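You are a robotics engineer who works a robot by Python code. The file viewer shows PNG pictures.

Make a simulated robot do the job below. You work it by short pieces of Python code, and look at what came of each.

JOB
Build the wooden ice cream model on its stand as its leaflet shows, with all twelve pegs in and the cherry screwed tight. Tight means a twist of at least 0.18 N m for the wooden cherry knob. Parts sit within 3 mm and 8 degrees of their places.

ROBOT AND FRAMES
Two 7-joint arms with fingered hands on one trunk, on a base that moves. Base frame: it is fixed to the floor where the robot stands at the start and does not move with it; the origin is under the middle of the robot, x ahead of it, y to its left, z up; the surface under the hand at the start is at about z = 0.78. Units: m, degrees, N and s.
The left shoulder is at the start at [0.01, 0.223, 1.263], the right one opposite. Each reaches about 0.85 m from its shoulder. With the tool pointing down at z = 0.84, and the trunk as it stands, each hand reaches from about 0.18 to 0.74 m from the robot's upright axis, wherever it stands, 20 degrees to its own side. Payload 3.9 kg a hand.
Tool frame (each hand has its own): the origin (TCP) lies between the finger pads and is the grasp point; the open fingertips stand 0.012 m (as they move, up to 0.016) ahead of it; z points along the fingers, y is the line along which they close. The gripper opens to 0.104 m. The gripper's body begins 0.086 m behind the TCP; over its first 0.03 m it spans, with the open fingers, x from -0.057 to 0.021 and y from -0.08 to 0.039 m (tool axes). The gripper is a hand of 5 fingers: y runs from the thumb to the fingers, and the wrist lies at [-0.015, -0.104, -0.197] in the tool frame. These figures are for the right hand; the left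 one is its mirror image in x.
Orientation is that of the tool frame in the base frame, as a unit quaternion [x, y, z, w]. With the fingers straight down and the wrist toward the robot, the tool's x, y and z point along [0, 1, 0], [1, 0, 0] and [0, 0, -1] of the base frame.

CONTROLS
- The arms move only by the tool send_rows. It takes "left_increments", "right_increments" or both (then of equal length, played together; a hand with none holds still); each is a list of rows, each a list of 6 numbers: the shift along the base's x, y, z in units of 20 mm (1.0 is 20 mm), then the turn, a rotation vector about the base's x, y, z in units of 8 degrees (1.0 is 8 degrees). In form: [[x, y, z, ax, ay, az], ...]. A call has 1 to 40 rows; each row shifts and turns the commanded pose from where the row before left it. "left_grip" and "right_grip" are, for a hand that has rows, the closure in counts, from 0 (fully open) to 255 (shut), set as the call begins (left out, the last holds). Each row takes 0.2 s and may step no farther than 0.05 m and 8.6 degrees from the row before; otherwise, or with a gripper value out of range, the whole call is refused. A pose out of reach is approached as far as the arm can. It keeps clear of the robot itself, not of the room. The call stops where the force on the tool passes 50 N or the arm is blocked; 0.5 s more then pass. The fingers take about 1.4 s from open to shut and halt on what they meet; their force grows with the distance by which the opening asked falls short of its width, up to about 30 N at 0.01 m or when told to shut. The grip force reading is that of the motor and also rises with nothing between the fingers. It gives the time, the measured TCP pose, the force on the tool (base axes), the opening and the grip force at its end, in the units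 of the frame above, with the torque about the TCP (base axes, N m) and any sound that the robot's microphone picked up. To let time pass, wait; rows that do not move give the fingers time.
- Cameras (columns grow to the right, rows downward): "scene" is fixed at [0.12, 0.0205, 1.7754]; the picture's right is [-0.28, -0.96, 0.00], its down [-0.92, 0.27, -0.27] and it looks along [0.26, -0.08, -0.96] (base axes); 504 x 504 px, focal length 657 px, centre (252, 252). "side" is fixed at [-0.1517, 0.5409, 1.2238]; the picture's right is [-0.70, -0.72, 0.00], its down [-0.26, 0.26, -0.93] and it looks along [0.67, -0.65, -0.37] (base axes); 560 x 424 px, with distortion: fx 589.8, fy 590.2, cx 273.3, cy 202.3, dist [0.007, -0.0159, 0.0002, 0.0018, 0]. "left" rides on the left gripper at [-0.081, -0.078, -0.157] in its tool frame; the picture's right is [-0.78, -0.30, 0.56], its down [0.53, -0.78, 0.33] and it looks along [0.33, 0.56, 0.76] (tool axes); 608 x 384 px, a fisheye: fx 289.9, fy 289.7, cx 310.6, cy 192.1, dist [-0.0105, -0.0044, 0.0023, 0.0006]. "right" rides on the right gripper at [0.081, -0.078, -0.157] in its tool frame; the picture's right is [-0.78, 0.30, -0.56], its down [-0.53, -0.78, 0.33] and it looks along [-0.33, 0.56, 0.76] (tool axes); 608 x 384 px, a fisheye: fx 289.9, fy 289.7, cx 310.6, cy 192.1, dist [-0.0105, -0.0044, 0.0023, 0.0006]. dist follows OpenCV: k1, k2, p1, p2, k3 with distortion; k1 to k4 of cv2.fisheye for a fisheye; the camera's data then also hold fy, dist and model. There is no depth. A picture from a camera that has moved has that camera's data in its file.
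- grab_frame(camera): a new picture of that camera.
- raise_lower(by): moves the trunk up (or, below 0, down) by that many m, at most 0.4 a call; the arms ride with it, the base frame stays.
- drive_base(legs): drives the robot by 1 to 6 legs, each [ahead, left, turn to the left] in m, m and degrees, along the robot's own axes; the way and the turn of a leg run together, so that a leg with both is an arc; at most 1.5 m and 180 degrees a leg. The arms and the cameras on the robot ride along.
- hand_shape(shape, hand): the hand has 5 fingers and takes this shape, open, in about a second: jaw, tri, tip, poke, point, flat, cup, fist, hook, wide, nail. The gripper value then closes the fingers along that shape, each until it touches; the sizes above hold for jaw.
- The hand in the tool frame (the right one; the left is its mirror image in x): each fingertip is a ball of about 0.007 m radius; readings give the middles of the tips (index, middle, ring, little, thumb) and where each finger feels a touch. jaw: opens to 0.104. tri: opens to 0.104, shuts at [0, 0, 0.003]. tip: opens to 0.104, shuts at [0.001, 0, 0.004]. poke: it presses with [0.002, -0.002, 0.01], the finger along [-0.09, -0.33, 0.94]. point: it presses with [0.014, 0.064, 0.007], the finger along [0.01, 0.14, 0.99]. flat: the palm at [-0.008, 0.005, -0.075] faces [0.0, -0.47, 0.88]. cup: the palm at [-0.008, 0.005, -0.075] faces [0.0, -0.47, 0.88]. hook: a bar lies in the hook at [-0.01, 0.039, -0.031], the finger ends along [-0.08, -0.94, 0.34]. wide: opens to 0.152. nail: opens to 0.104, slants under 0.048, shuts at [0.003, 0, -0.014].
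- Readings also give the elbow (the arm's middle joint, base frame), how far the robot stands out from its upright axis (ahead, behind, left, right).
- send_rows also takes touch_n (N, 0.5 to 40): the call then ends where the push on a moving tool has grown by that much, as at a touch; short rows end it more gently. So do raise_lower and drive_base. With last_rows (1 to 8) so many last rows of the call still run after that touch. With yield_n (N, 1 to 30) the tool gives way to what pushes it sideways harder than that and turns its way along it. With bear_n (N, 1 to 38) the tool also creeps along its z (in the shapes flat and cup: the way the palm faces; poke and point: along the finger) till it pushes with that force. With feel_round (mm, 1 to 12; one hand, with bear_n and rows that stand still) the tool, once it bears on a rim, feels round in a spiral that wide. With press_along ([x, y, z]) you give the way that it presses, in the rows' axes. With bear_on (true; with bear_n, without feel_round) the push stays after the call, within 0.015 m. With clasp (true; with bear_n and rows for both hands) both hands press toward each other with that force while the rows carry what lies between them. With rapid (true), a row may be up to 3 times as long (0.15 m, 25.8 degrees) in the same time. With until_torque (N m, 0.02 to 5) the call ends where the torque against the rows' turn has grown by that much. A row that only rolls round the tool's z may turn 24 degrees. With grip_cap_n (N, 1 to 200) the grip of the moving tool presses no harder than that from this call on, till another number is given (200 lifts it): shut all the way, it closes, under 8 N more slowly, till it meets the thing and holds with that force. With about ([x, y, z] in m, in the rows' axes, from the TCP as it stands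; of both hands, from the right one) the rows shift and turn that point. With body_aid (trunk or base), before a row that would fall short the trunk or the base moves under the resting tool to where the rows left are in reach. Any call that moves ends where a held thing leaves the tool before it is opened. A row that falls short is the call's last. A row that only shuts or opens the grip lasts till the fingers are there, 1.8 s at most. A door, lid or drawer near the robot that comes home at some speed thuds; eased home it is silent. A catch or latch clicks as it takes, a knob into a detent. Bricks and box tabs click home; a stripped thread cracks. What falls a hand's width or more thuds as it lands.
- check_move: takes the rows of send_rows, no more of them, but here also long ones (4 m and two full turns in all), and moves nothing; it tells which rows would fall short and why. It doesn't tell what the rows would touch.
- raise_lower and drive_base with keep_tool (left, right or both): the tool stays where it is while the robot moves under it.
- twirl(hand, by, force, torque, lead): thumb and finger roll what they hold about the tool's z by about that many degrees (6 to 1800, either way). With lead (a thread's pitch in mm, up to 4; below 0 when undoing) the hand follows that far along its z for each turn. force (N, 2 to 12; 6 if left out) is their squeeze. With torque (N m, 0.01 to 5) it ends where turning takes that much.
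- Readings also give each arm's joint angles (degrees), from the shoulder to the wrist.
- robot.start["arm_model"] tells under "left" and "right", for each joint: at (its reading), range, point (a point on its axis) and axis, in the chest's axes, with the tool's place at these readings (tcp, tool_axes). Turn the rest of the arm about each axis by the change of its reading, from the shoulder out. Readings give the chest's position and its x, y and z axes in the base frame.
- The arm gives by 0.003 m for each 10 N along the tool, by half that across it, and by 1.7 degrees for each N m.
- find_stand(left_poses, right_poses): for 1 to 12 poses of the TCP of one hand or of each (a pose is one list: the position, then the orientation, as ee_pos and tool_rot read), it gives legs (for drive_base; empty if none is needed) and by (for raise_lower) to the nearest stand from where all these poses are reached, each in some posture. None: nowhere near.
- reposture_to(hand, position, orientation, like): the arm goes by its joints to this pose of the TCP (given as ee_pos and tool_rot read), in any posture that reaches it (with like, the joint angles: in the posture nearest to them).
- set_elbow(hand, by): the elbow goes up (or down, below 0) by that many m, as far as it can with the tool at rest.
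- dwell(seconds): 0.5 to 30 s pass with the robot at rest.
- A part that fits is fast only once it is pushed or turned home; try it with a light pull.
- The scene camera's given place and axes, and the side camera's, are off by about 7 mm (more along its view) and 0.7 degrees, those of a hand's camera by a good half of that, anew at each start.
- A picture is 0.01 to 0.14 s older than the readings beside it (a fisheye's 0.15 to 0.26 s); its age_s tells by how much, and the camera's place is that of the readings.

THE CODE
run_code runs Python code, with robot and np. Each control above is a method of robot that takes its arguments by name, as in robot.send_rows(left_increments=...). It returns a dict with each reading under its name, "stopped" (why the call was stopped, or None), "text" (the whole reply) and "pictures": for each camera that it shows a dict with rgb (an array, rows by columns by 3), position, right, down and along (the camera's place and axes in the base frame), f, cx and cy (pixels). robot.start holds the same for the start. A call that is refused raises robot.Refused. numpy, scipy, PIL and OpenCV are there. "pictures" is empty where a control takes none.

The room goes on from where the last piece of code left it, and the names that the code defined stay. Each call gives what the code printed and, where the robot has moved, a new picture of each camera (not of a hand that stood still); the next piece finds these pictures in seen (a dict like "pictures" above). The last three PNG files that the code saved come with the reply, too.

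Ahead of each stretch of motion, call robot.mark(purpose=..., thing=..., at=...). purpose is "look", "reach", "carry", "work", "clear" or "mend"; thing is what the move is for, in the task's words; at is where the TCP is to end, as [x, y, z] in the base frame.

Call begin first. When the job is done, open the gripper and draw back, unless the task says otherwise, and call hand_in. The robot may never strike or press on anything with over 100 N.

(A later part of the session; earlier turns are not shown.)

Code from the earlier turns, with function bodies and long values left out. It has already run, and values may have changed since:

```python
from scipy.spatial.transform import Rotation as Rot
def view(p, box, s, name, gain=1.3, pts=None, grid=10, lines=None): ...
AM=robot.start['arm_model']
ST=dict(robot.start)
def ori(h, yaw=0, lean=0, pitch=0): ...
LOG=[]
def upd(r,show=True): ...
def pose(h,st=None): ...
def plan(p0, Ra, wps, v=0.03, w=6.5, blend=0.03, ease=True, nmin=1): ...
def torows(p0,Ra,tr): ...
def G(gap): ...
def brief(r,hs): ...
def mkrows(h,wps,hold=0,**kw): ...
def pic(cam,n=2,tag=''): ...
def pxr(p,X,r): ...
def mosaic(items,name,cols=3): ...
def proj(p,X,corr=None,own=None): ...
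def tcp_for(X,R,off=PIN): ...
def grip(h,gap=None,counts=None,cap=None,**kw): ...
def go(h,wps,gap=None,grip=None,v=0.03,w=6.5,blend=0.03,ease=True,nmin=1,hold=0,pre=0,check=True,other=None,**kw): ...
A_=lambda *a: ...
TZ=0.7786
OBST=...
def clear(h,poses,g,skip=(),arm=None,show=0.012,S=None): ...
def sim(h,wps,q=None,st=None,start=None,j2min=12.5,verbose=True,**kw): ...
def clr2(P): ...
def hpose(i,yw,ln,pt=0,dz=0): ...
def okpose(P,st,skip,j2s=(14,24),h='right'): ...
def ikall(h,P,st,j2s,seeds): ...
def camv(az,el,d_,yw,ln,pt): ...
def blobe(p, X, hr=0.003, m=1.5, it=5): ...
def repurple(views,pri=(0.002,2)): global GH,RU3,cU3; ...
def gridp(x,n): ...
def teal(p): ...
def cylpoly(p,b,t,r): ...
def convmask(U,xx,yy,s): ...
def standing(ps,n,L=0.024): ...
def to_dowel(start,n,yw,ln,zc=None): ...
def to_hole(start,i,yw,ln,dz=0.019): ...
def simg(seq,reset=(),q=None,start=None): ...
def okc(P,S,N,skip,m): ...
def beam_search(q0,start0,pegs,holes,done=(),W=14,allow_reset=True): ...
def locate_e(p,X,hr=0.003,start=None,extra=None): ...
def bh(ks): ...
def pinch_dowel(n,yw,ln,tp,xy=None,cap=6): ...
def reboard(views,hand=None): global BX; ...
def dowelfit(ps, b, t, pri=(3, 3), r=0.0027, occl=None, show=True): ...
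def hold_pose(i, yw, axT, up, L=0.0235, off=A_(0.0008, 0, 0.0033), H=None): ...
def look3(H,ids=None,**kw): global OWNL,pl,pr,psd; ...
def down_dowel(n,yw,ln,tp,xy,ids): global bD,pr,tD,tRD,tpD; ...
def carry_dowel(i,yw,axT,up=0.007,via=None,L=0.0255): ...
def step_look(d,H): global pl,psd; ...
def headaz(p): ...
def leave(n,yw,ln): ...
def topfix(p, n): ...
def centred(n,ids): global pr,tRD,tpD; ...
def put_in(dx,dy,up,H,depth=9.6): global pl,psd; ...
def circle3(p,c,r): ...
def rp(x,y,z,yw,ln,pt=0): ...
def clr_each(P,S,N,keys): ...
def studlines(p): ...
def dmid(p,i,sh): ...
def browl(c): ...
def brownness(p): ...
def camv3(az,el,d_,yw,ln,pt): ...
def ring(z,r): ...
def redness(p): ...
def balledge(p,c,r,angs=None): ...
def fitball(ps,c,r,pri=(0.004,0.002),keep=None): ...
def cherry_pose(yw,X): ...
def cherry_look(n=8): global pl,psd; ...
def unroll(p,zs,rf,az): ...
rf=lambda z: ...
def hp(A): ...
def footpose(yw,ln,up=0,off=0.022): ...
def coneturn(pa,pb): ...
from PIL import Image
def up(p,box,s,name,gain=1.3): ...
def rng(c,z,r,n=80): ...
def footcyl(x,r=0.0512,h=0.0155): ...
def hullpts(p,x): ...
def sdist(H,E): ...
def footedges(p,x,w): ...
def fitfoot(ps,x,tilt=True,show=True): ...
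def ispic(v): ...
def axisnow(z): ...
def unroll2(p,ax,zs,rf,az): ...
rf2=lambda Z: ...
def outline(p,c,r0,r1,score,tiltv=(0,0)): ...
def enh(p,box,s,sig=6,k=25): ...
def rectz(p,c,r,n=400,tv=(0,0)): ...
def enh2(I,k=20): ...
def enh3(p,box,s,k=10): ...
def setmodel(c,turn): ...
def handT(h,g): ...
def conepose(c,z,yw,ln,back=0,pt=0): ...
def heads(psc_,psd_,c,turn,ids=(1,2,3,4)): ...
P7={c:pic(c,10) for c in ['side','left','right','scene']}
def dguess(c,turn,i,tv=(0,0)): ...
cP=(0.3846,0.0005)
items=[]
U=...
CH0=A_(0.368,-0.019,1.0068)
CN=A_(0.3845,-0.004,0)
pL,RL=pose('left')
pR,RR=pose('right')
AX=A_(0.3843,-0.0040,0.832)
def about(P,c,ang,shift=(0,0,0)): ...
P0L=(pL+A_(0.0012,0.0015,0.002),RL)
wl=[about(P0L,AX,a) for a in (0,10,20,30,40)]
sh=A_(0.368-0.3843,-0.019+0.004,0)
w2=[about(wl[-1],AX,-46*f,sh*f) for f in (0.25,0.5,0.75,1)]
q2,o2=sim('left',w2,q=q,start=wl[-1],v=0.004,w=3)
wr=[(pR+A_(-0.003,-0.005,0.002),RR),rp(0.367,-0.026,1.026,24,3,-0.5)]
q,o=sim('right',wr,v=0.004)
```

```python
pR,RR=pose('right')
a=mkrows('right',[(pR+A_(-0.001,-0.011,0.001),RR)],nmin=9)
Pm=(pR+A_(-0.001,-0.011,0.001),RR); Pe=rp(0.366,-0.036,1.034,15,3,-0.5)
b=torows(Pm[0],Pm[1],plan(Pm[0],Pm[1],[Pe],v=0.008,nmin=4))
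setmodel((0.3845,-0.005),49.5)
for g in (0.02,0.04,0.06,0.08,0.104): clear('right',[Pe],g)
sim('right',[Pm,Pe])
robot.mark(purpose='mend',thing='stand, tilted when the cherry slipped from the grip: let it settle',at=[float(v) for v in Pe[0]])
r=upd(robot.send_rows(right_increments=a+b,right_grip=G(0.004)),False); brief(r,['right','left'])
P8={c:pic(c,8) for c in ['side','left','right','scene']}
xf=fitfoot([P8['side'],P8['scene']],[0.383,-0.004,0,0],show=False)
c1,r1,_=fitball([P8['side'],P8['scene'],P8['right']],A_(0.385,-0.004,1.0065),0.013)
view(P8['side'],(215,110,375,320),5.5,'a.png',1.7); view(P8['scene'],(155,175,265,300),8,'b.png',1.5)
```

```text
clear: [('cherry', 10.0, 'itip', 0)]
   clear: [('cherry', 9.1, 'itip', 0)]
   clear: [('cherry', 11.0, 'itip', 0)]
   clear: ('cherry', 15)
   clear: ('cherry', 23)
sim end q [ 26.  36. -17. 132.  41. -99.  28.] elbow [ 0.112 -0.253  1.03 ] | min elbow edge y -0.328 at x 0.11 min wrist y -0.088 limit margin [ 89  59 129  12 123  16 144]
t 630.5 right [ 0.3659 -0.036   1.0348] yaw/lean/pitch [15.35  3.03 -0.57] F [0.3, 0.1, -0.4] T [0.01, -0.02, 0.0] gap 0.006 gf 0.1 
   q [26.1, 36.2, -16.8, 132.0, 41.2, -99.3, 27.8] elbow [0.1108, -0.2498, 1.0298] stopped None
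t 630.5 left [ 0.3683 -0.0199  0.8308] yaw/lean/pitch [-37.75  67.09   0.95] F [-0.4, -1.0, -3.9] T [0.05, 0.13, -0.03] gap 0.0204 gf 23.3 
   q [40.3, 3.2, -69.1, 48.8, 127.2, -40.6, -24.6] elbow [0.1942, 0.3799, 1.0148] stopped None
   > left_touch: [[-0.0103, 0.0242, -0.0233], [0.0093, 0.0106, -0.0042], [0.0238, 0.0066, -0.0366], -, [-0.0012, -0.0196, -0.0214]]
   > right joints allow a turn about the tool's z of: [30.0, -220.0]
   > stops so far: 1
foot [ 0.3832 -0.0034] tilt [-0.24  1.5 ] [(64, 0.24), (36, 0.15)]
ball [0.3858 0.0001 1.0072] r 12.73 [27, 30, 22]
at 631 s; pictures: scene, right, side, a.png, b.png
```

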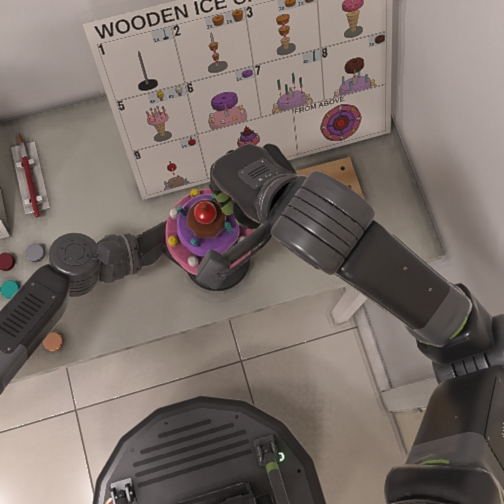

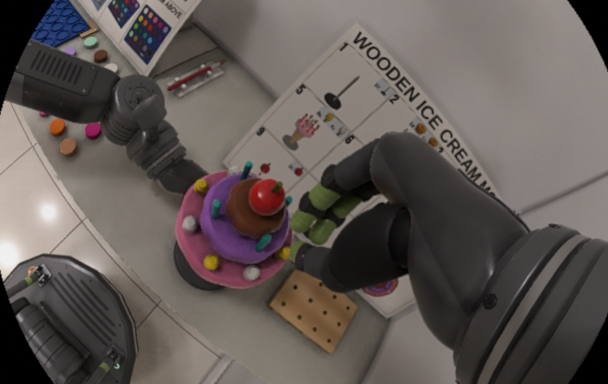

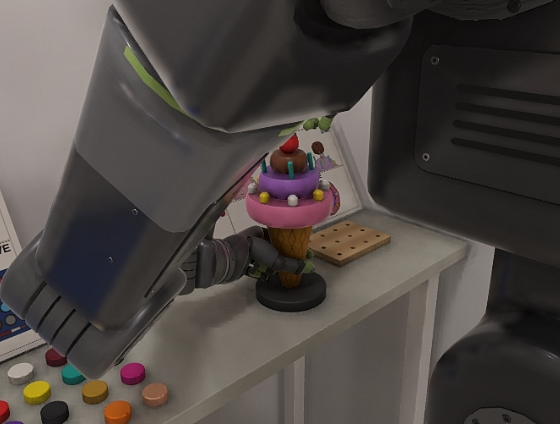

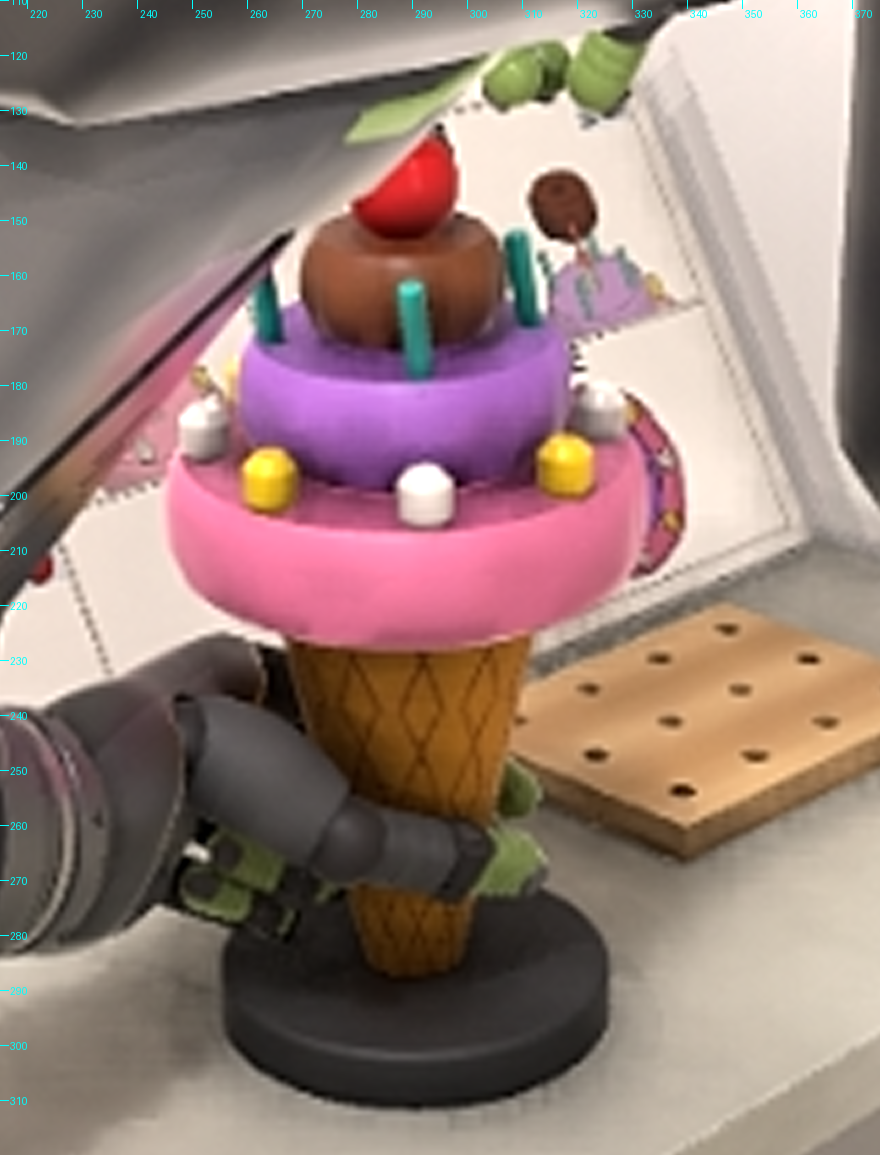

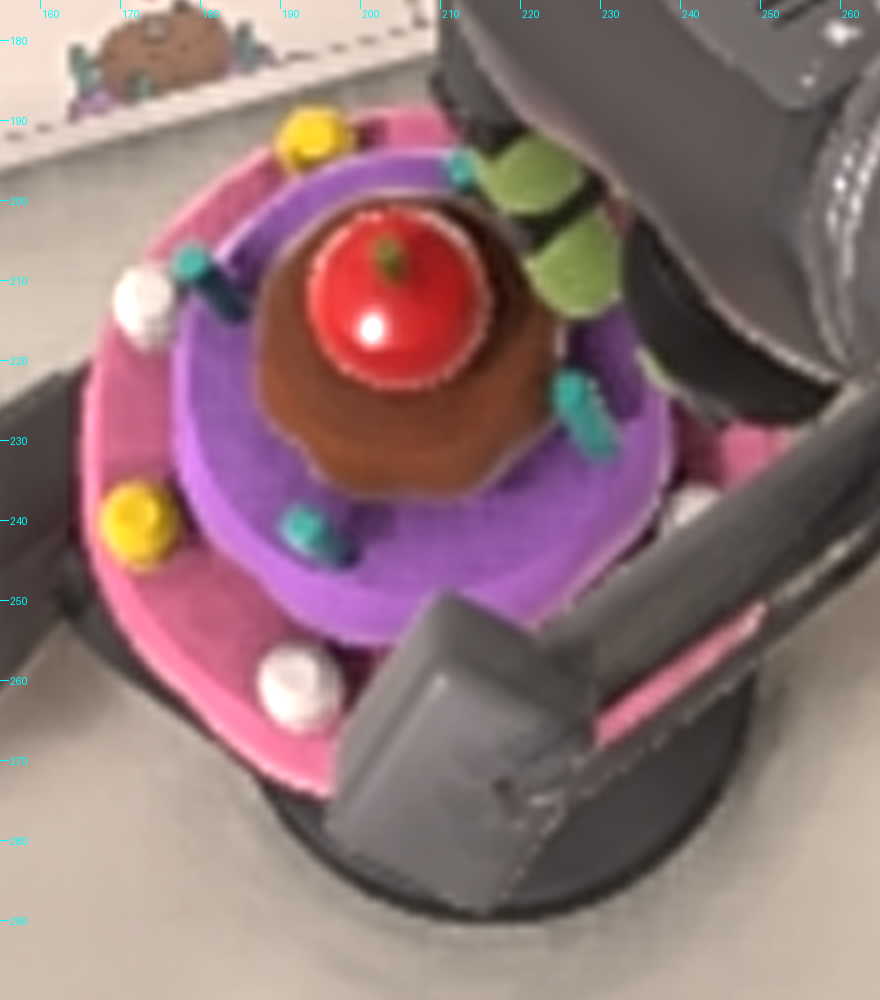

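```python
pL,RL=pose('left'); piv=A_(0.386,0.047,TZ); Q=Rot.from_rotvec(np.radians([1.35,-0.2,0])).as_matrix()
Pf=(piv+Q@(pL-piv)+A_(0,0,-0.0006),Q@RL); print(Pf[0]-pL)
robot.mark(purpose='mend',thing='stand: set it flat and turn it back to how it stood',at=[float(v) for v in Pf[0]])
r=go('left',[Pf],nmin=5)
P8={c:pic(c,8) for c in ['side','scene','right']}
xf=fitfoot([P8['side'],P8['scene']],[0.383,-0.004,0,0],show=False)
c1,r1,_=fitball([P8['side'],P8['scene'],P8['right']],A_(0.385,-0.004,1.0065),0.013)
```

```text
[-0.0002 -0.0012 -0.0023]
t 631.8 left [ 0.3668 -0.0217  0.83  ] yaw/lean/pitch [-37.95  66.36   1.37] F [-1.1, 0.2, -3.9] T [0.02, 0.09, -0.02] gap 0.0208 gf 24.0 
   q [40.8, 3.1, -70.0, 49.1, 126.3, -39.9, -23.3] elbow [0.1954, 0.3786, 1.0178] stopped None
   > left_touch: [[-0.0099, 0.0241, -0.0232], [0.0092, 0.01, -0.0036], [0.0233, 0.0057, -0.0362], -, [-0.0007, -0.0201, -0.0219]]
   > left joints allow a turn about the tool's z of: [20.0, -100.0]
   > stops so far: 1
foot [ 0.3831 -0.0034] tilt [-0.05  0.14] [(63, 0.25), (36, 0.06)]
ball [ 0.3847 -0.0041  1.0059] r 12.40 [40, 32, 33]
at 632 s; pictures: scene, side
```

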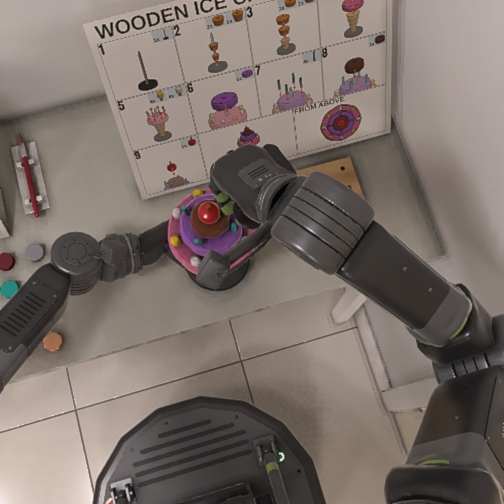

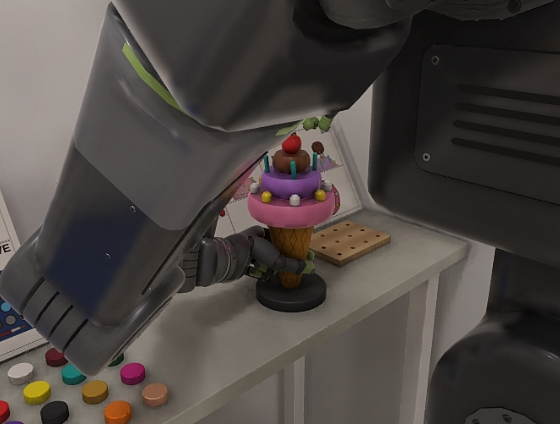

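```python
pL,RL=pose('left'); AX=A_(0.3843,-0.0045,0.836); setmodel(AX,49.5)
R1=ori('left',-38,67,0); pT=AX-R1@A_(0.0075,0.002,-0.018); pT[2]=0.8365; P1L=(pT,R1); print(pT-pL)
S,N=handT('left',0.06); X=S[:,:3]@R1.T+pT; d=OBST['cone'](X)-S[:,3]; print({str(n):round(float(d[N==n].min())*1e3,1) for n in set(N)})
wl=[about(P1L,AX,a) for a in (10,20,30,40)]
a=mkrows('left',[P1L],nmin=3,ease=False); b=torows(P1L[0],P1L[1],plan(P1L[0],P1L[1],wl,v=0.008,w=6))
rows=[[0.]*6]+a+b; print(len(rows)); print(robot.check_move(left_increments=rows)['text'][:120])
robot.mark(purpose='mend',thing='stand: set it flat and turn it back to how it stood',at=[float(v) for v in wl[-1][0]])
r=upd(robot.send_rows(left_increments=rows,left_grip=G(0.06)),False); brief(r,['left'])
P9={c:pic(c,8) for c in ['side','scene','left']}
xf=fitfoot([P9['side'],P9['scene']],[0.383,-0.004,0,0],show=False); xl=fitfoot([P9['left']],[0.384,-0.004,0,0],tilt=False)
pL,RL=pose('left'); print((A_(xl[0],xl[1],pL[2])-pL)@RL,(A_(xf[0]+0.001,xf[1]-0.001,pL[2])-pL)@RL)
view(P9['side'],(215,110,375,320),5.5,'b.png',1.7)
```

```text
[0.0039 0.0031 0.0065]
{'thumb': 13.8, 'wrist': 112.0, 'barrel': 62.2, 'curled': -1.6, 'palm': 15.9, 'index': 6.7, 'ttip': 16.9, 'middle': 10.8, 'cam': 80.0}
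13
every row is in reach
left fingertips at the last pose, as now bent (base frame): [[0.397, -0.027, 0.843], [0.392, -0.01
t 635.8 left [ 0.3837 -0.0221  0.8374] yaw/lean/pitch [ 2.4  66.46 -0.27] F [0.6, 1.8, 0.9] T [-0.01, -0.02, 0.0] gap 0.0582 gf 0.0 
   q [41.5, 11.7, -93.7, 77.8, 134.9, 26.7, -6.3] elbow [0.1952, 0.4298, 1.0178] stopped None
   > left_touch: [-, -, [0.0215, -0.0008, -0.0334], -, -]
   > left joints allow a turn about the tool's z of: [10.0, -20.0]
   > stops so far: 1
foot [ 0.3829 -0.0032] tilt [-0.53  0.22] [(37, 0.24), (21, 0.06)]
foot [ 0.383  -0.0052] tilt [-0. -0.] [(61, 0.26)]
[ 0.0068  0.0001 -0.0155] [ 0.0072  0.0009 -0.0164]
at 636 s; pictures: scene, left, side, a.png, b.png
```

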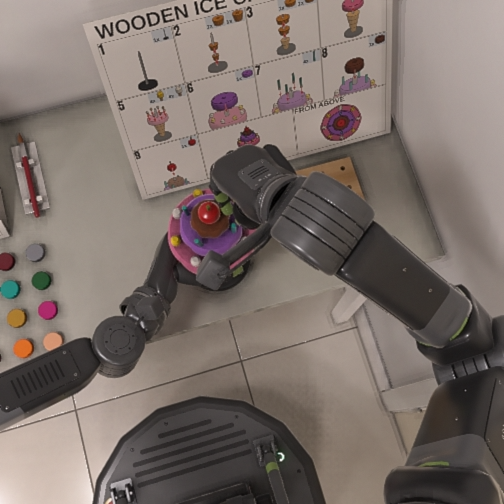

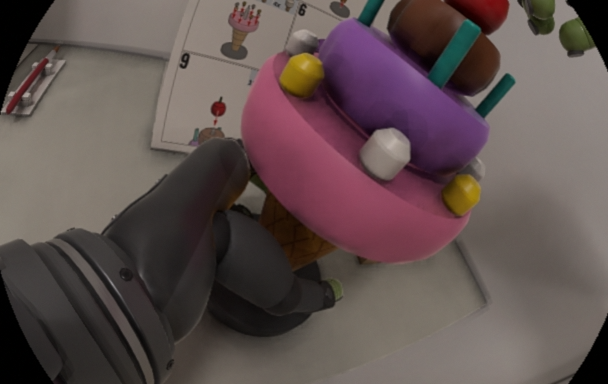

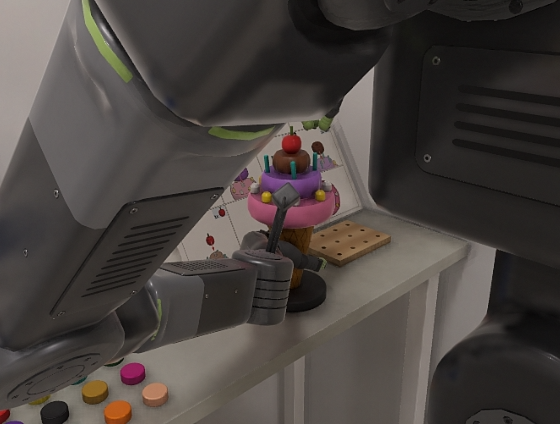

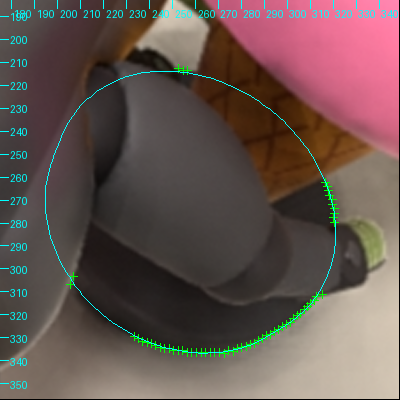

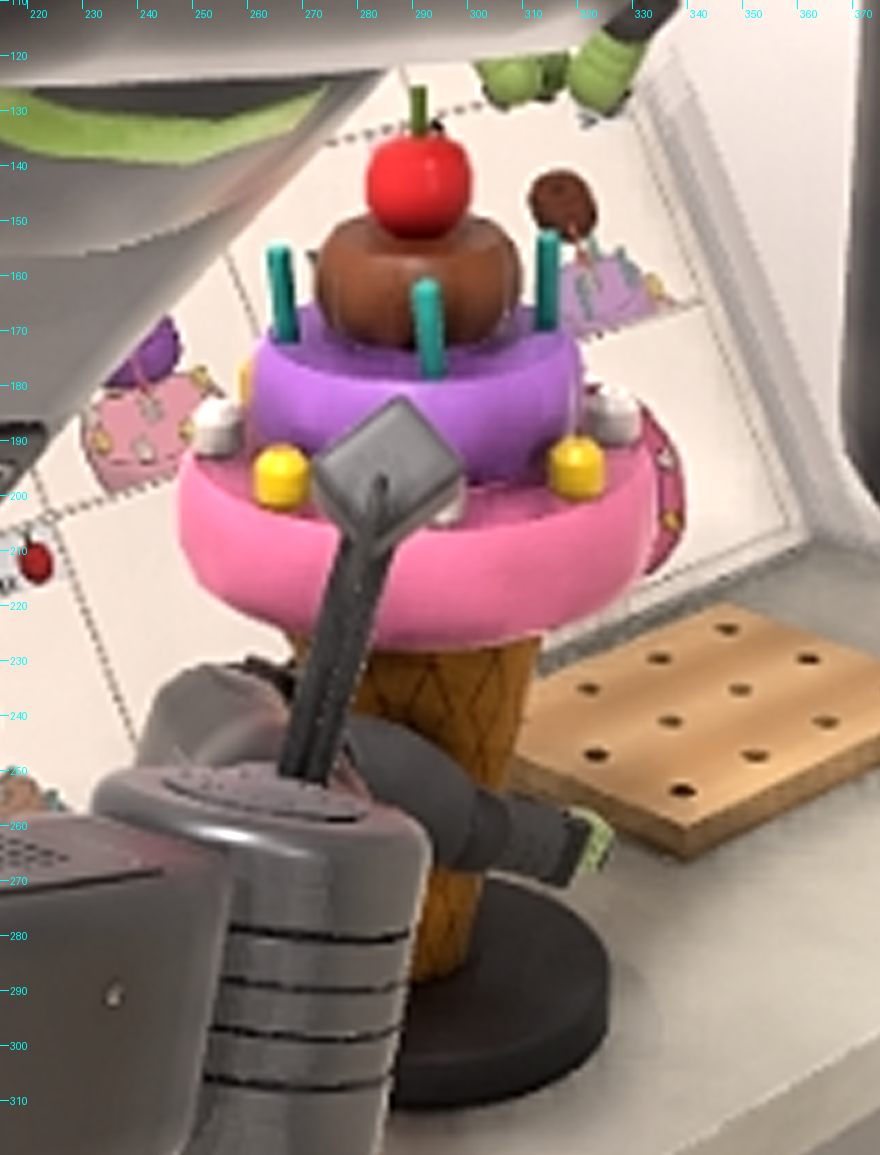

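```python
robot.mark(purpose='mend',thing='stand: turn it back to how it stood',at=[float(v) for v in pose('left')[0]])
r=grip('left',gap=0.012,cap=18)
P9={c:pic(c,8) for c in ['side','scene','left']}
xf=fitfoot([P9['side'],P9['scene']],[0.383,-0.004,0,0],show=False)
c1,r1,_=fitball([P9['side'],P9['scene']],A_(0.385,-0.004,1.0065),0.013)
hh=heads(P9['scene'],P9['side'],c1,49.5,ids=(0,1,2))
```

```text
t 637.3 left [ 0.383  -0.0251  0.8373] yaw/lean/pitch [ 2.16 66.64 -0.04] F [1.0, -2.5, 0.0] T [-0.12, 0.01, 0.05] gap 0.0244 gf 18.0 
   q [41.3, 11.5, -93.6, 77.6, 134.6, 26.5, -6.1] elbow [0.191, 0.4289, 1.0194] stopped None
   > left_mean force: [0.88, 0.73, 0.19]
   > left_touch: [[-0.0115, 0.0242, -0.0196], [0.008, 0.0114, -0.001], [0.025, 0.0031, -0.0367], -, [-0.0007, -0.0225, -0.0211]]
   > right_mean force: [-0.15, -0.07, -0.1]
   > left joints allow a turn about the tool's z of: [10.0, -20.0]
   > stops so far: 1
   tips [[-0.0087, 0.0175, 0.0027], [0.0088, 0.014, 0.003], [0.0244, -0.0064, -0.06], [0.0364, -0.0078, -0.0664], [-0.0004, -0.0161, 0.0011]]
foot [ 0.3829 -0.0034] tilt [-0.55  0.13] [(45, 0.22), (22, 0.06)]
ball [ 0.3839 -0.0037  1.0065] r 12.68 [40, 34]
ring centre [ 0.3861 -0.0026] turn 53.2 res [ 2.5  0.4 -2.9  0.4  0.2 -0.6]
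at 637 s; pictures: scene, left, side
```

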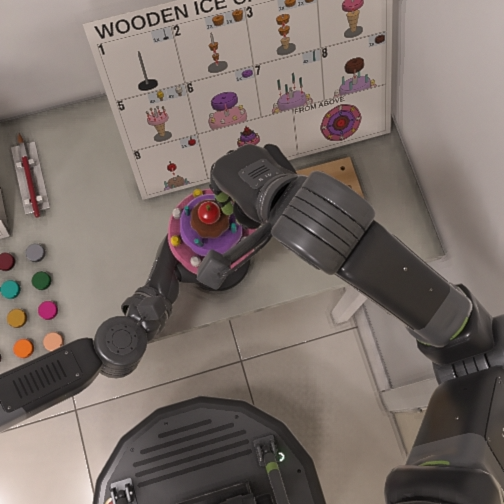

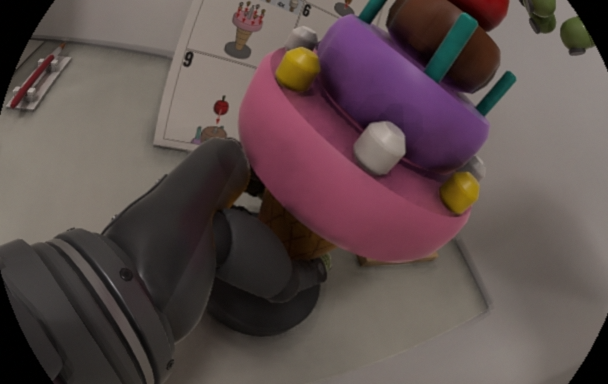

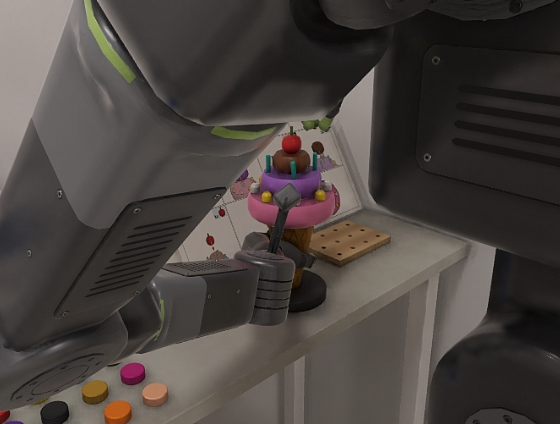

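```python
robot.mark(purpose='reach',thing='cherry',at=[0.371,-0.016,1.010])
r=upd(robot.hand_shape(shape='tip',hand='right'),False)
pL,RL=pose('left'); AX=A_(0.3838,-0.0043,0.836); sh=A_(0.371-0.3838,-0.016+0.0043,0); PS=(pL,RL)
w1=[about(PS,AX,-47*f,sh*f) for f in (0.17,0.34)]
robot.mark(purpose='mend',thing='stand: turn it back to how it stood',at=[float(v) for v in w1[-1][0]])
r=go('left',w1,w=3,nmin=6,until_torque=0.8)
P10={c:pic(c,8) for c in ['side','scene','left']}
c1,r1,_=fitball([P10['side'],P10['scene']],A_(0.38,-0.008,1.0065),0.013)
hh=heads(P10['scene'],P10['side'],c1,35,ids=(1,2))
im=Image.new('RGB',(1216,768)); im.paste(view(P9['left'],(220,0,524,384),2,None,1.6),(0,0)); im.paste(view(P10['left'],(220,0,524,384),2,None,1.6),(608,0)); im.save('a.png')
```

```text
t 640.6 left [ 0.3733 -0.0255  0.8356] yaw/lean/pitch [-13.57  66.45  -0.05] F [2.0, 0.0, -1.9] T [0.04, 0.19, -0.08] gap 0.0222 gf 17.8 
   q [39.0, 12.1, -83.6, 72.1, 119.1, 1.2, -0.8] elbow [0.1827, 0.4303, 1.0132] stopped None
   > left_touch: [[-0.0103, 0.0267, -0.0231], [0.0102, 0.0112, -0.0019], [0.0238, 0.009, -0.0339], -, [-0.0012, -0.0208, -0.0209]]
   > left joints allow a turn about the tool's z of: [0.0, 0.0]
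   > stops so far: 1
ball [ 0.379  -0.0038  1.007 ] r 12.71 [40, 35]
ring centre [ 0.3805 -0.0036] turn 40.4 res [ 0.4 -0.4  0.1 -0.1]
at 643 s; pictures: scene, right, left, side, a.png
```

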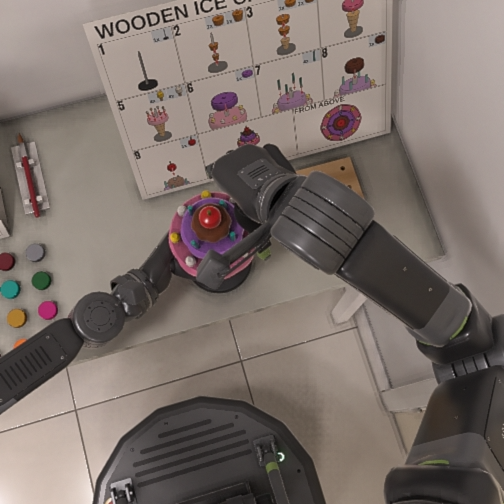

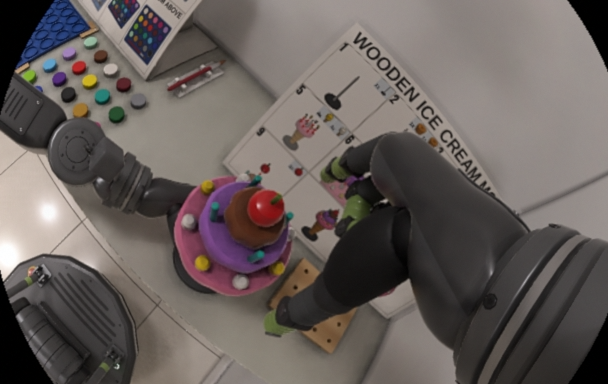

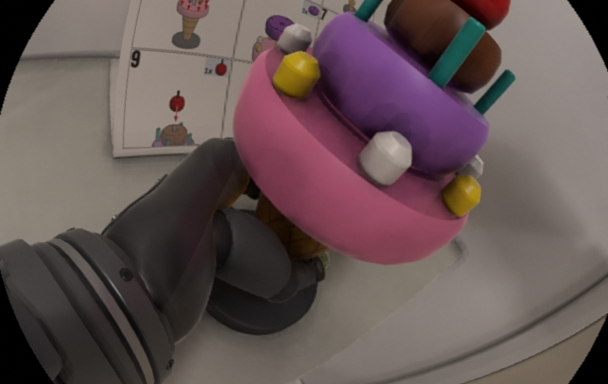

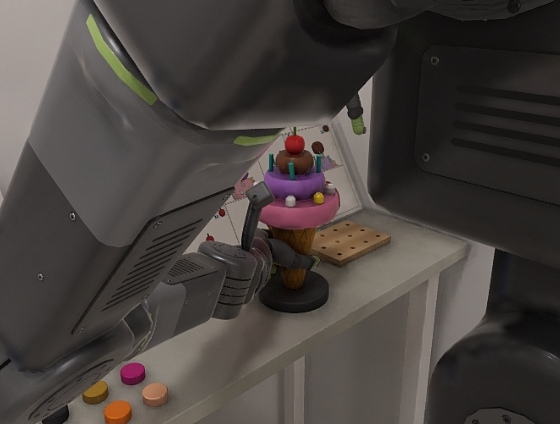

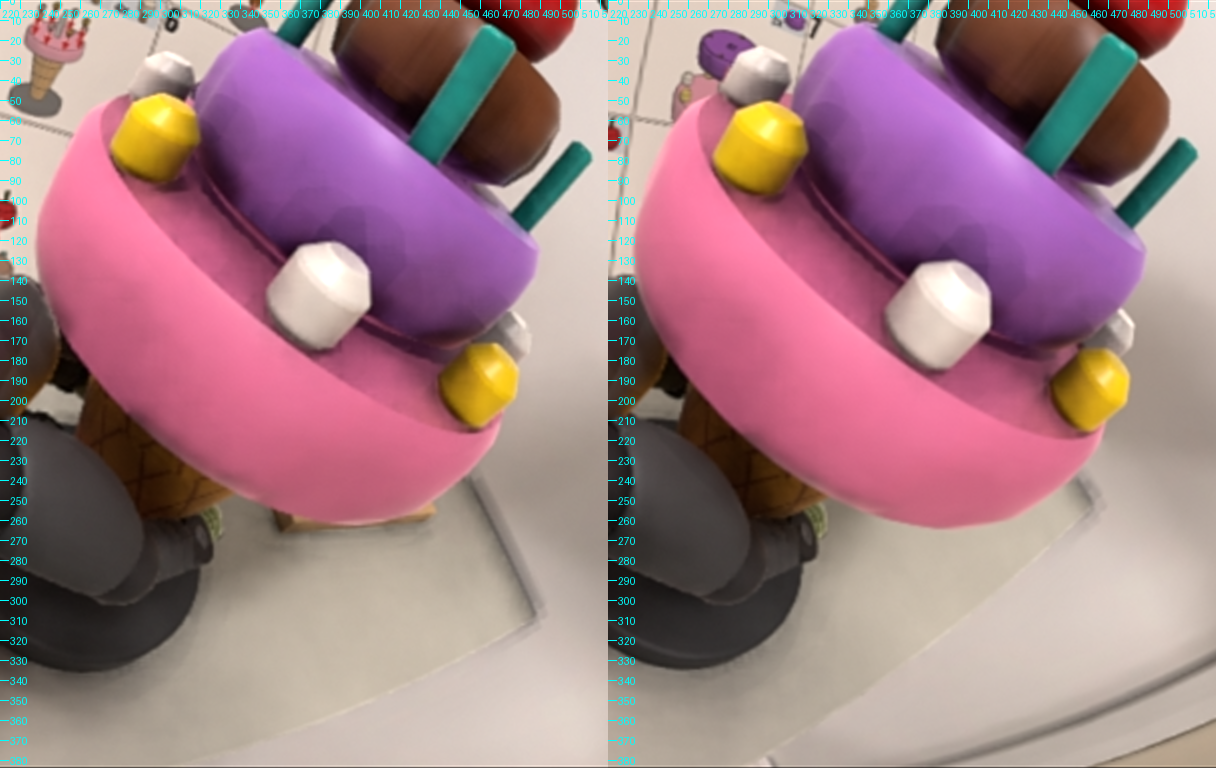

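```python
w2=[about(PS,AX,-49*f,sh*f) for f in (0.5,0.66,0.83,1.0)]
sim('left',w2,v=0.004,w=3)
robot.mark(purpose='mend',thing='stand: turn it back to how it stood',at=[float(v) for v in w2[-1][0]])
r=go('left',w2,w=3.2,nmin=10,until_torque=0.8)
P10={c:pic(c,8) for c in ['side','scene','left','right']}
c1,r1,_=fitball([P10['side'],P10['scene'],P10['right']],A_(0.372,-0.013,1.0065),0.013)
xf=fitfoot([P10['side'],P10['scene']],[0.371,-0.014,0,0],show=False)
view(P10['side'],(225,110,385,320),5.5,'a.png',1.7); view(P10['scene'],(165,185,275,310),8,'b.png',1.5)
```

```text
sim end q [ 44.  -2. -70.  40. 128. -51. -29.] elbow [0.21  0.351 1.032] | min elbow edge y 0.285 at x 0.21 min wrist y 0.175 limit margin [101  21  66  38  36  64 143]
t 645.4 left [ 0.3521 -0.0302  0.8389] yaw/lean/pitch [-46.92  67.35   0.09] F [0.0, 0.2, -8.8] T [-0.08, 0.24, -0.01] gap 0.0218 gf 18.2 
   q [42.8, -2.0, -67.6, 40.7, 125.9, -51.5, -28.3] elbow [0.2039, 0.3519, 1.0268] stopped None
   > left_touch: [[-0.0122, 0.0239, -0.0227], [0.0099, 0.0111, -0.0023], [0.0237, 0.0074, -0.0345], -, [0.0001, -0.0225, -0.0208]]
   > left joints allow a turn about the tool's z of: [10.0, -100.0]
   > stops so far: 1
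ball [ 0.3724 -0.0098  1.0083] r 12.51 [40, 34, 33]
foot [ 0.3699 -0.0172] tilt [-0.29  2.41] [(70, 0.23), (37, 0.24)]
at 648 s; pictures: scene, left, side, a.png, b.png
```

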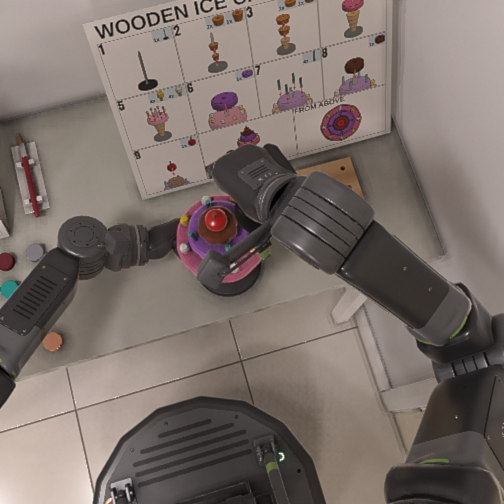

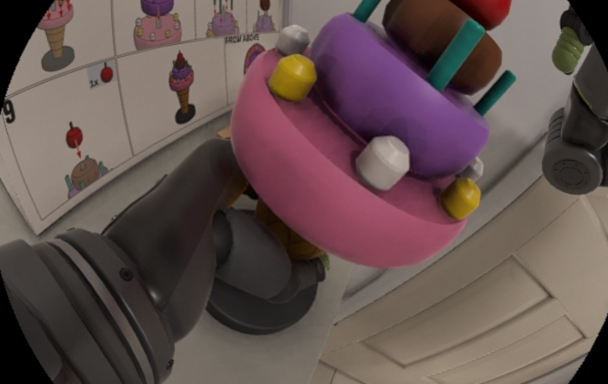

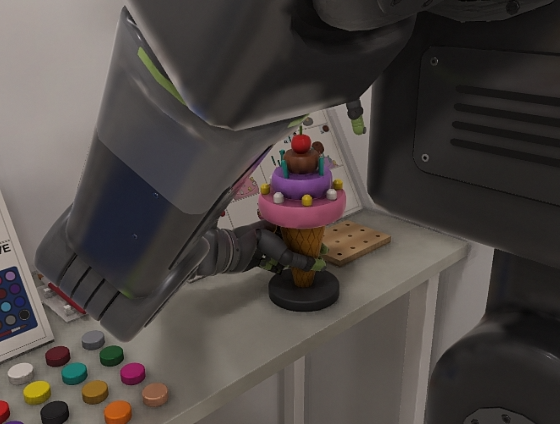

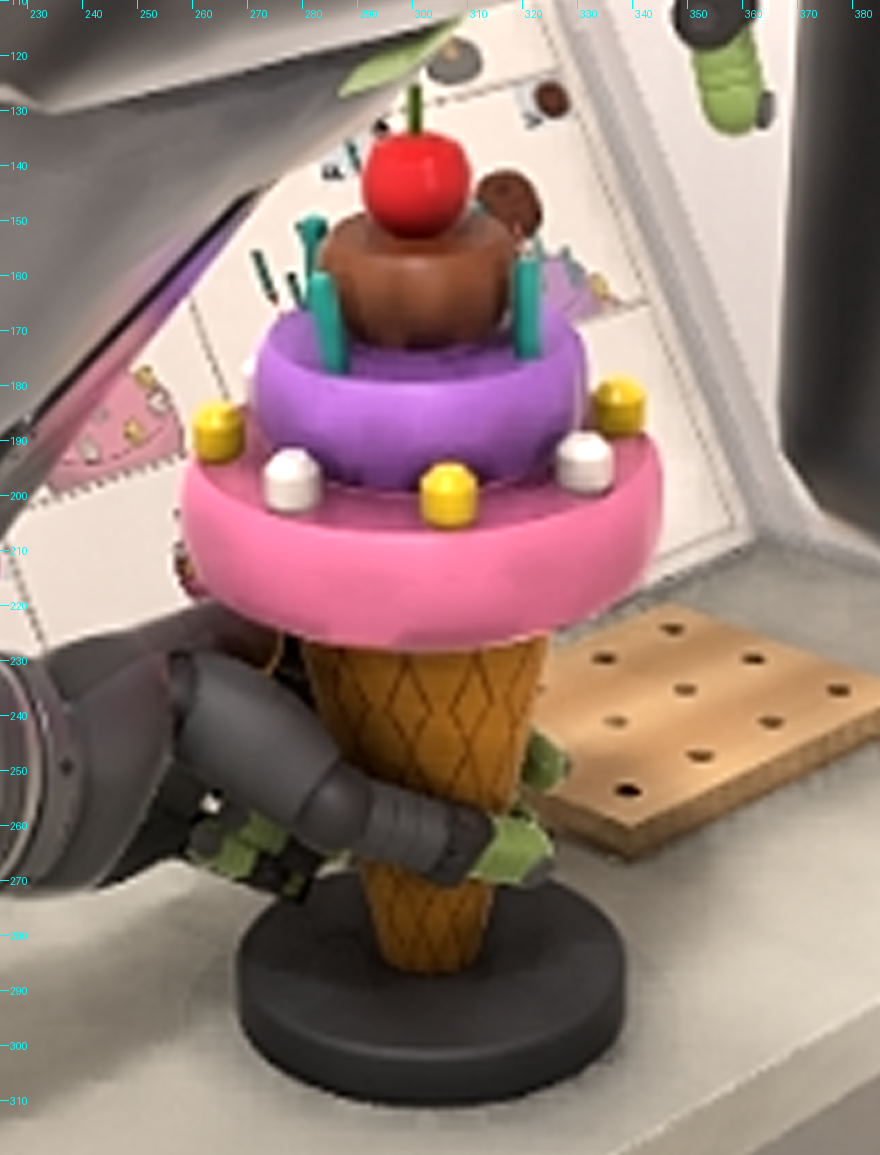

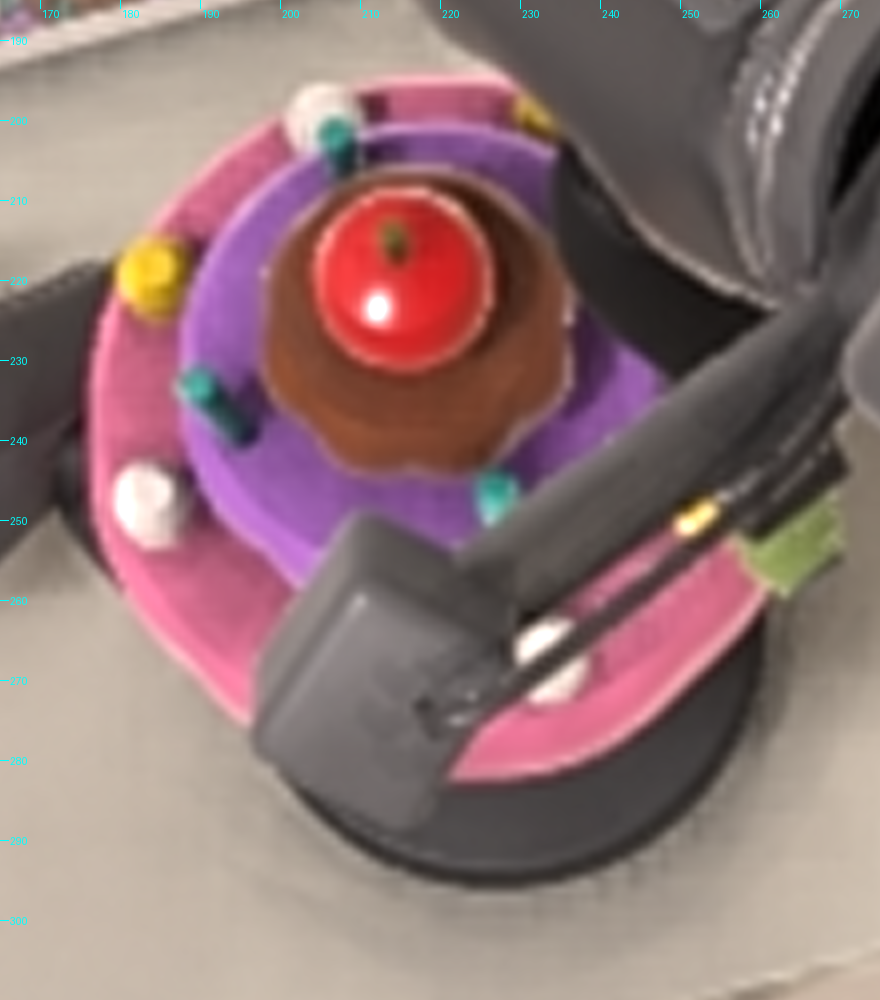

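```python
pL,RL=pose('left'); piv=A_(0.372,0.034,TZ); Q=Rot.from_rotvec(np.radians([2.05,-0.15,0])).as_matrix()
Pf=(piv+Q@(pL-piv)+A_(0,0,-0.0025),Q@RL); print(Pf[0]-pL)
CH=A_(0.3712,-0.0182,1.0068); setmodel(CH,8)
Rr=ori('right',34,2,0); wr=[(tcp_for(CH+[0,-0.001,0.012],Rr),Rr),(tcp_for(CH+[0,0,0.001],Rr),Rr)]
pR,RR=pose('right'); q,o=sim('right',wr,v=0.004,blend=0.006); clear('right',plan(pR,RR,wr,v=0.004,blend=0.006),0.048,arm=o)
S,N=handT('left',0.03); clear('left',[Pf],0.03,skip=('cone',),S=(S,N))
robot.mark(purpose='reach',thing='cherry, with the stand set flat and held',at=[float(v) for v in wr[-1][0]])
r=go('right',wr,gap=0.048,nmin=9,blend=0.006,hold=2,other=dict(wps=[Pf],nmin=8))
P11={c:pic(c,8) for c in ['side','scene','left','right']}
c1,r1,_=fitball([P11['side'],P11['scene'],P11['right']],CH,0.013); c2,r2,_=fitball([P11['right']],c1,0.0131,pri=(0.003,0.0002))
xf=fitfoot([P11['side'],P11['scene']],[0.370,-0.017,0,0],show=False)
pR,RR=pose('right'); print((c1-pR)@RR,(c2-pR)@RR,ST['right_fingertips'])
mosaic([(P11[k],proj(P11[k],CH)[0],pxr(P11[k],CH,0.045),1.7,dict(grid=0)) for k in ('side','scene','right')],'a.png')
```

```text
[-0.0002 -0.0021 -0.0049]
sim end q [ 26.  37. -19. 126.  50. -91.  10.] elbow [ 0.112 -0.258  1.032] | min elbow edge y -0.333 at x 0.12 min wrist y -0.095 limit margin [ 92  59 128  12 113  16 146]
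   clear: [('brown', 5.9, 'ttip', 9), ('cherry', 6.9, 'itip', 3), ('stem', 8.9, 'curled', 9), ('d2', 11.3, 'ttip', 9), ('d0', 11.4, 'itip', 9)]
   clear: [('foot', 6.2, 'curled', 0), ('pink', 11.5, 'palm', 0)]
t 650.5 right [ 0.3714 -0.0182  1.0109] yaw/lean/pitch [34.05  1.9  -0.16] F [0.4, 0.2, 0.1] T [0.01, 0.01, 0.0] gap 0.0466 gf 0.0 
   q [26.0, 37.1, -19.1, 125.8, 50.5, -90.8, 10.1] elbow [0.1106, -0.2556, 1.0329] stopped None
t 650.5 left [ 0.3536 -0.0332  0.8357] yaw/lean/pitch [-46.84  65.74   0.96] F [-1.0, -1.8, 0.4] T [-0.12, 0.04, -0.02] gap 0.0217 gf 18.6 
   q [44.5, -1.8, -71.7, 40.9, 127.9, -49.5, -27.6] elbow [0.2094, 0.3524, 1.0364] stopped None
   > left_mean force: [-0.97, -1.18, -1.12]
   > left_touch: [[-0.0112, 0.0242, -0.0217], [0.0108, 0.0106, -0.0024], [0.024, 0.0068, -0.0355], -, [-0.0007, -0.0223, -0.0205]]
   > right_mean force: [-0.39, -0.29, -0.49]
   > left joints allow a turn about the tool's z of: [10.0, -90.0]
   > right joints allow a turn about the tool's z of: [50.0, -200.0]
   > stops so far: 1
ball [ 0.372  -0.0186  1.0063] r 12.92 [40, 21, 33]
ball [ 0.3727 -0.018   1.0068] r 12.98 [34]
foot [ 0.37   -0.0173] tilt [-0.16  0.33] [(68, 0.22), (34, 0.2)]
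[-0.0008  0.0003  0.0046] [-0.0007  0.0012  0.0041] [[0.0, 0.0311, 0.0034], [-0.0091, -0.0034, -0.0471], [-0.0252, -0.0074, -0.0549], [-0.0362, -0.008, -0.0621], [0.0002, -0.0317, 0.0029]]
at 651 s; pictures: scene, right, left, side, a.png
```

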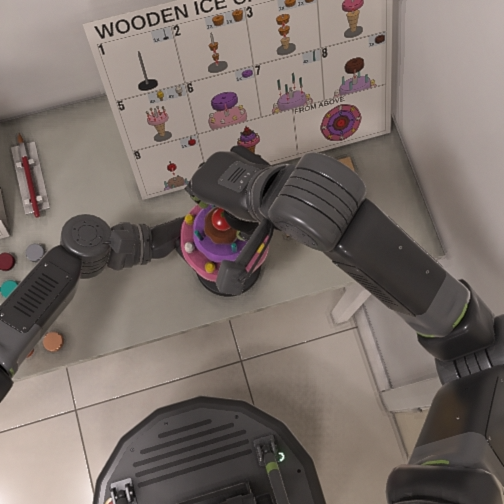

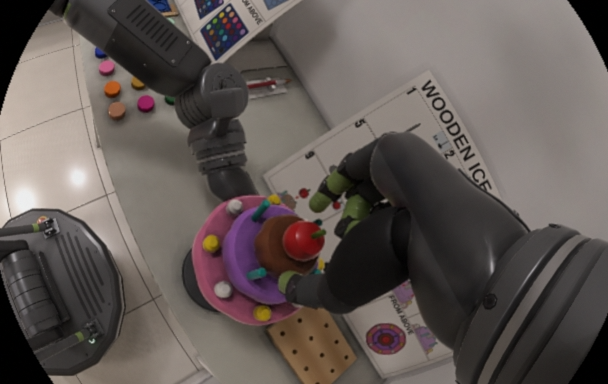

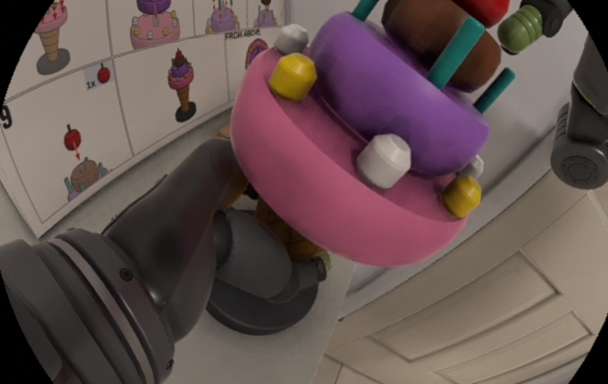

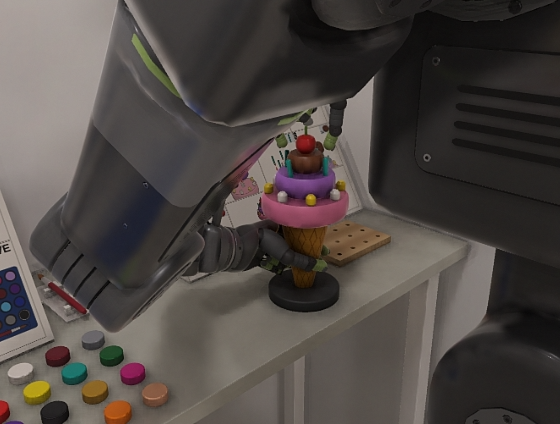

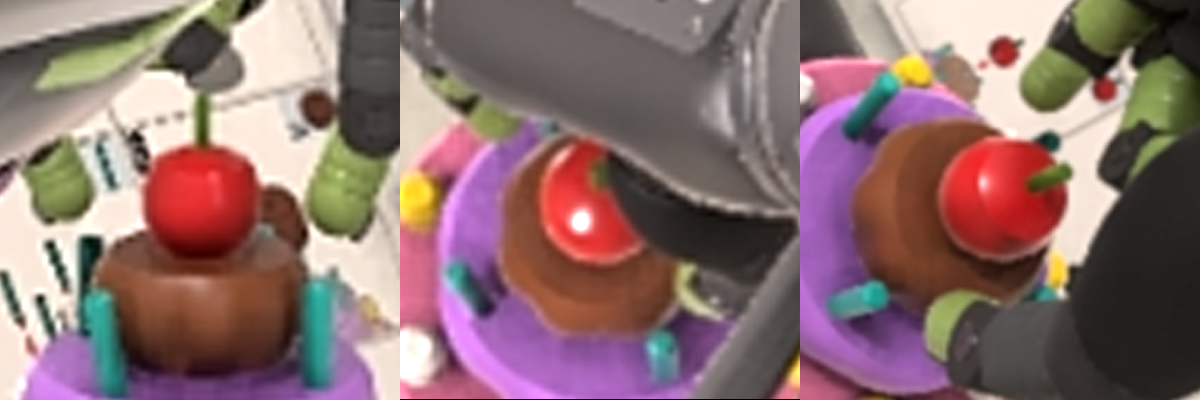

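```python
robot.mark(purpose='reach',thing='cherry',at=[0.3722,-0.0185,1.0098])
r=upd(robot.send_rows(right_increments=[[0.015,-0.005,-0.018,0,0,0]]*3,left_increments=[[0,0,-0.045,0,0,0]]*3,right_grip=G(0.032)),False); brief(r,['left','right'])
def tipball(p,X,r=0.0072):
    return proj(p,X)[0]
def pinchlook(n=8,name='a.png'):
    global PP
    PP={c:pic(c,n) for c in ['side','scene','left','right']}
    pR,RR=pose('right'); T=np.array(ST['right_fingertips'])[[0,4]]; T[:,0]=0; W=T@RR.T+pR
    c1,r1,_=fitball([PP['side'],PP['scene'],PP['right']],CH,0.013); c2,r2,_=fitball([PP['right']],c1,0.0130,pri=(0.003,0.0002))
    print('cherry in tool',np.round((c1-pR)@RR*1e3,1),np.round((c2-pR)@RR*1e3,1))
    ims=[]
    for k in ('side','right'):
        p=PP[k]; c=proj(p,c1)[0]; rr=pxr(p,c1,0.036); ims.append(view(p,(c[0]-rr,c[1]-rr,c[0]+rr,c[1]+rr),350/rr,None,1.7,grid=0,lines=[circle3(p,w,0.0072) for w in W]+[proj(p,W)],pts=[proj(p,c2 if k=='right' else c1)[0]]))
    im=Image.new('RGB',(1400,700)); im.paste(ims[0],(0,0)); im.paste(ims[1],(700,0)); im.save(name); return c1
c1=pinchlook()
```

```text
t 651.9 left [ 0.3535 -0.0333  0.8353] yaw/lean/pitch [-46.87  65.68   0.93] F [-1.7, -1.4, 0.4] T [-0.06, -0.04, -0.02] gap 0.022 gf 17.7 
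   q [45.3, -1.8, -74.1, 40.4, 131.0, -48.9, -28.8] elbow [0.2138, 0.3499, 1.0384] stopped None
t 651.9 right [ 0.3722 -0.0183  1.0105] yaw/lean/pitch [33.95  2.   -0.1 ] F [-0.1, -0.4, -0.2] T [-0.01, 0.0, 0.01] gap 0.0334 gf 0.2 
   q [25.9, 37.1, -19.2, 125.6, 50.4, -90.7, 10.0] elbow [0.1119, -0.2566, 1.0307] stopped None
   > left_touch: [[-0.0108, 0.0237, -0.0211], [0.0101, 0.0093, -0.0022], [0.0237, 0.0069, -0.0344], -, [-0.001, -0.0219, -0.0209]]
   > left joints allow a turn about the tool's z of: [10.0, -90.0]
   > right joints allow a turn about the tool's z of: [50.0, -200.0]
   > stops so far: 1
ball [ 0.372  -0.0187  1.0063] r 12.92 [40, 20, 35]
ball [ 0.3727 -0.0179  1.0077] r 12.93 [36]
cherry in tool [-0.3 -0.4  4.2] [-0.   0.6  2.8]
at 652 s; pictures: scene, right, side, a.png
```

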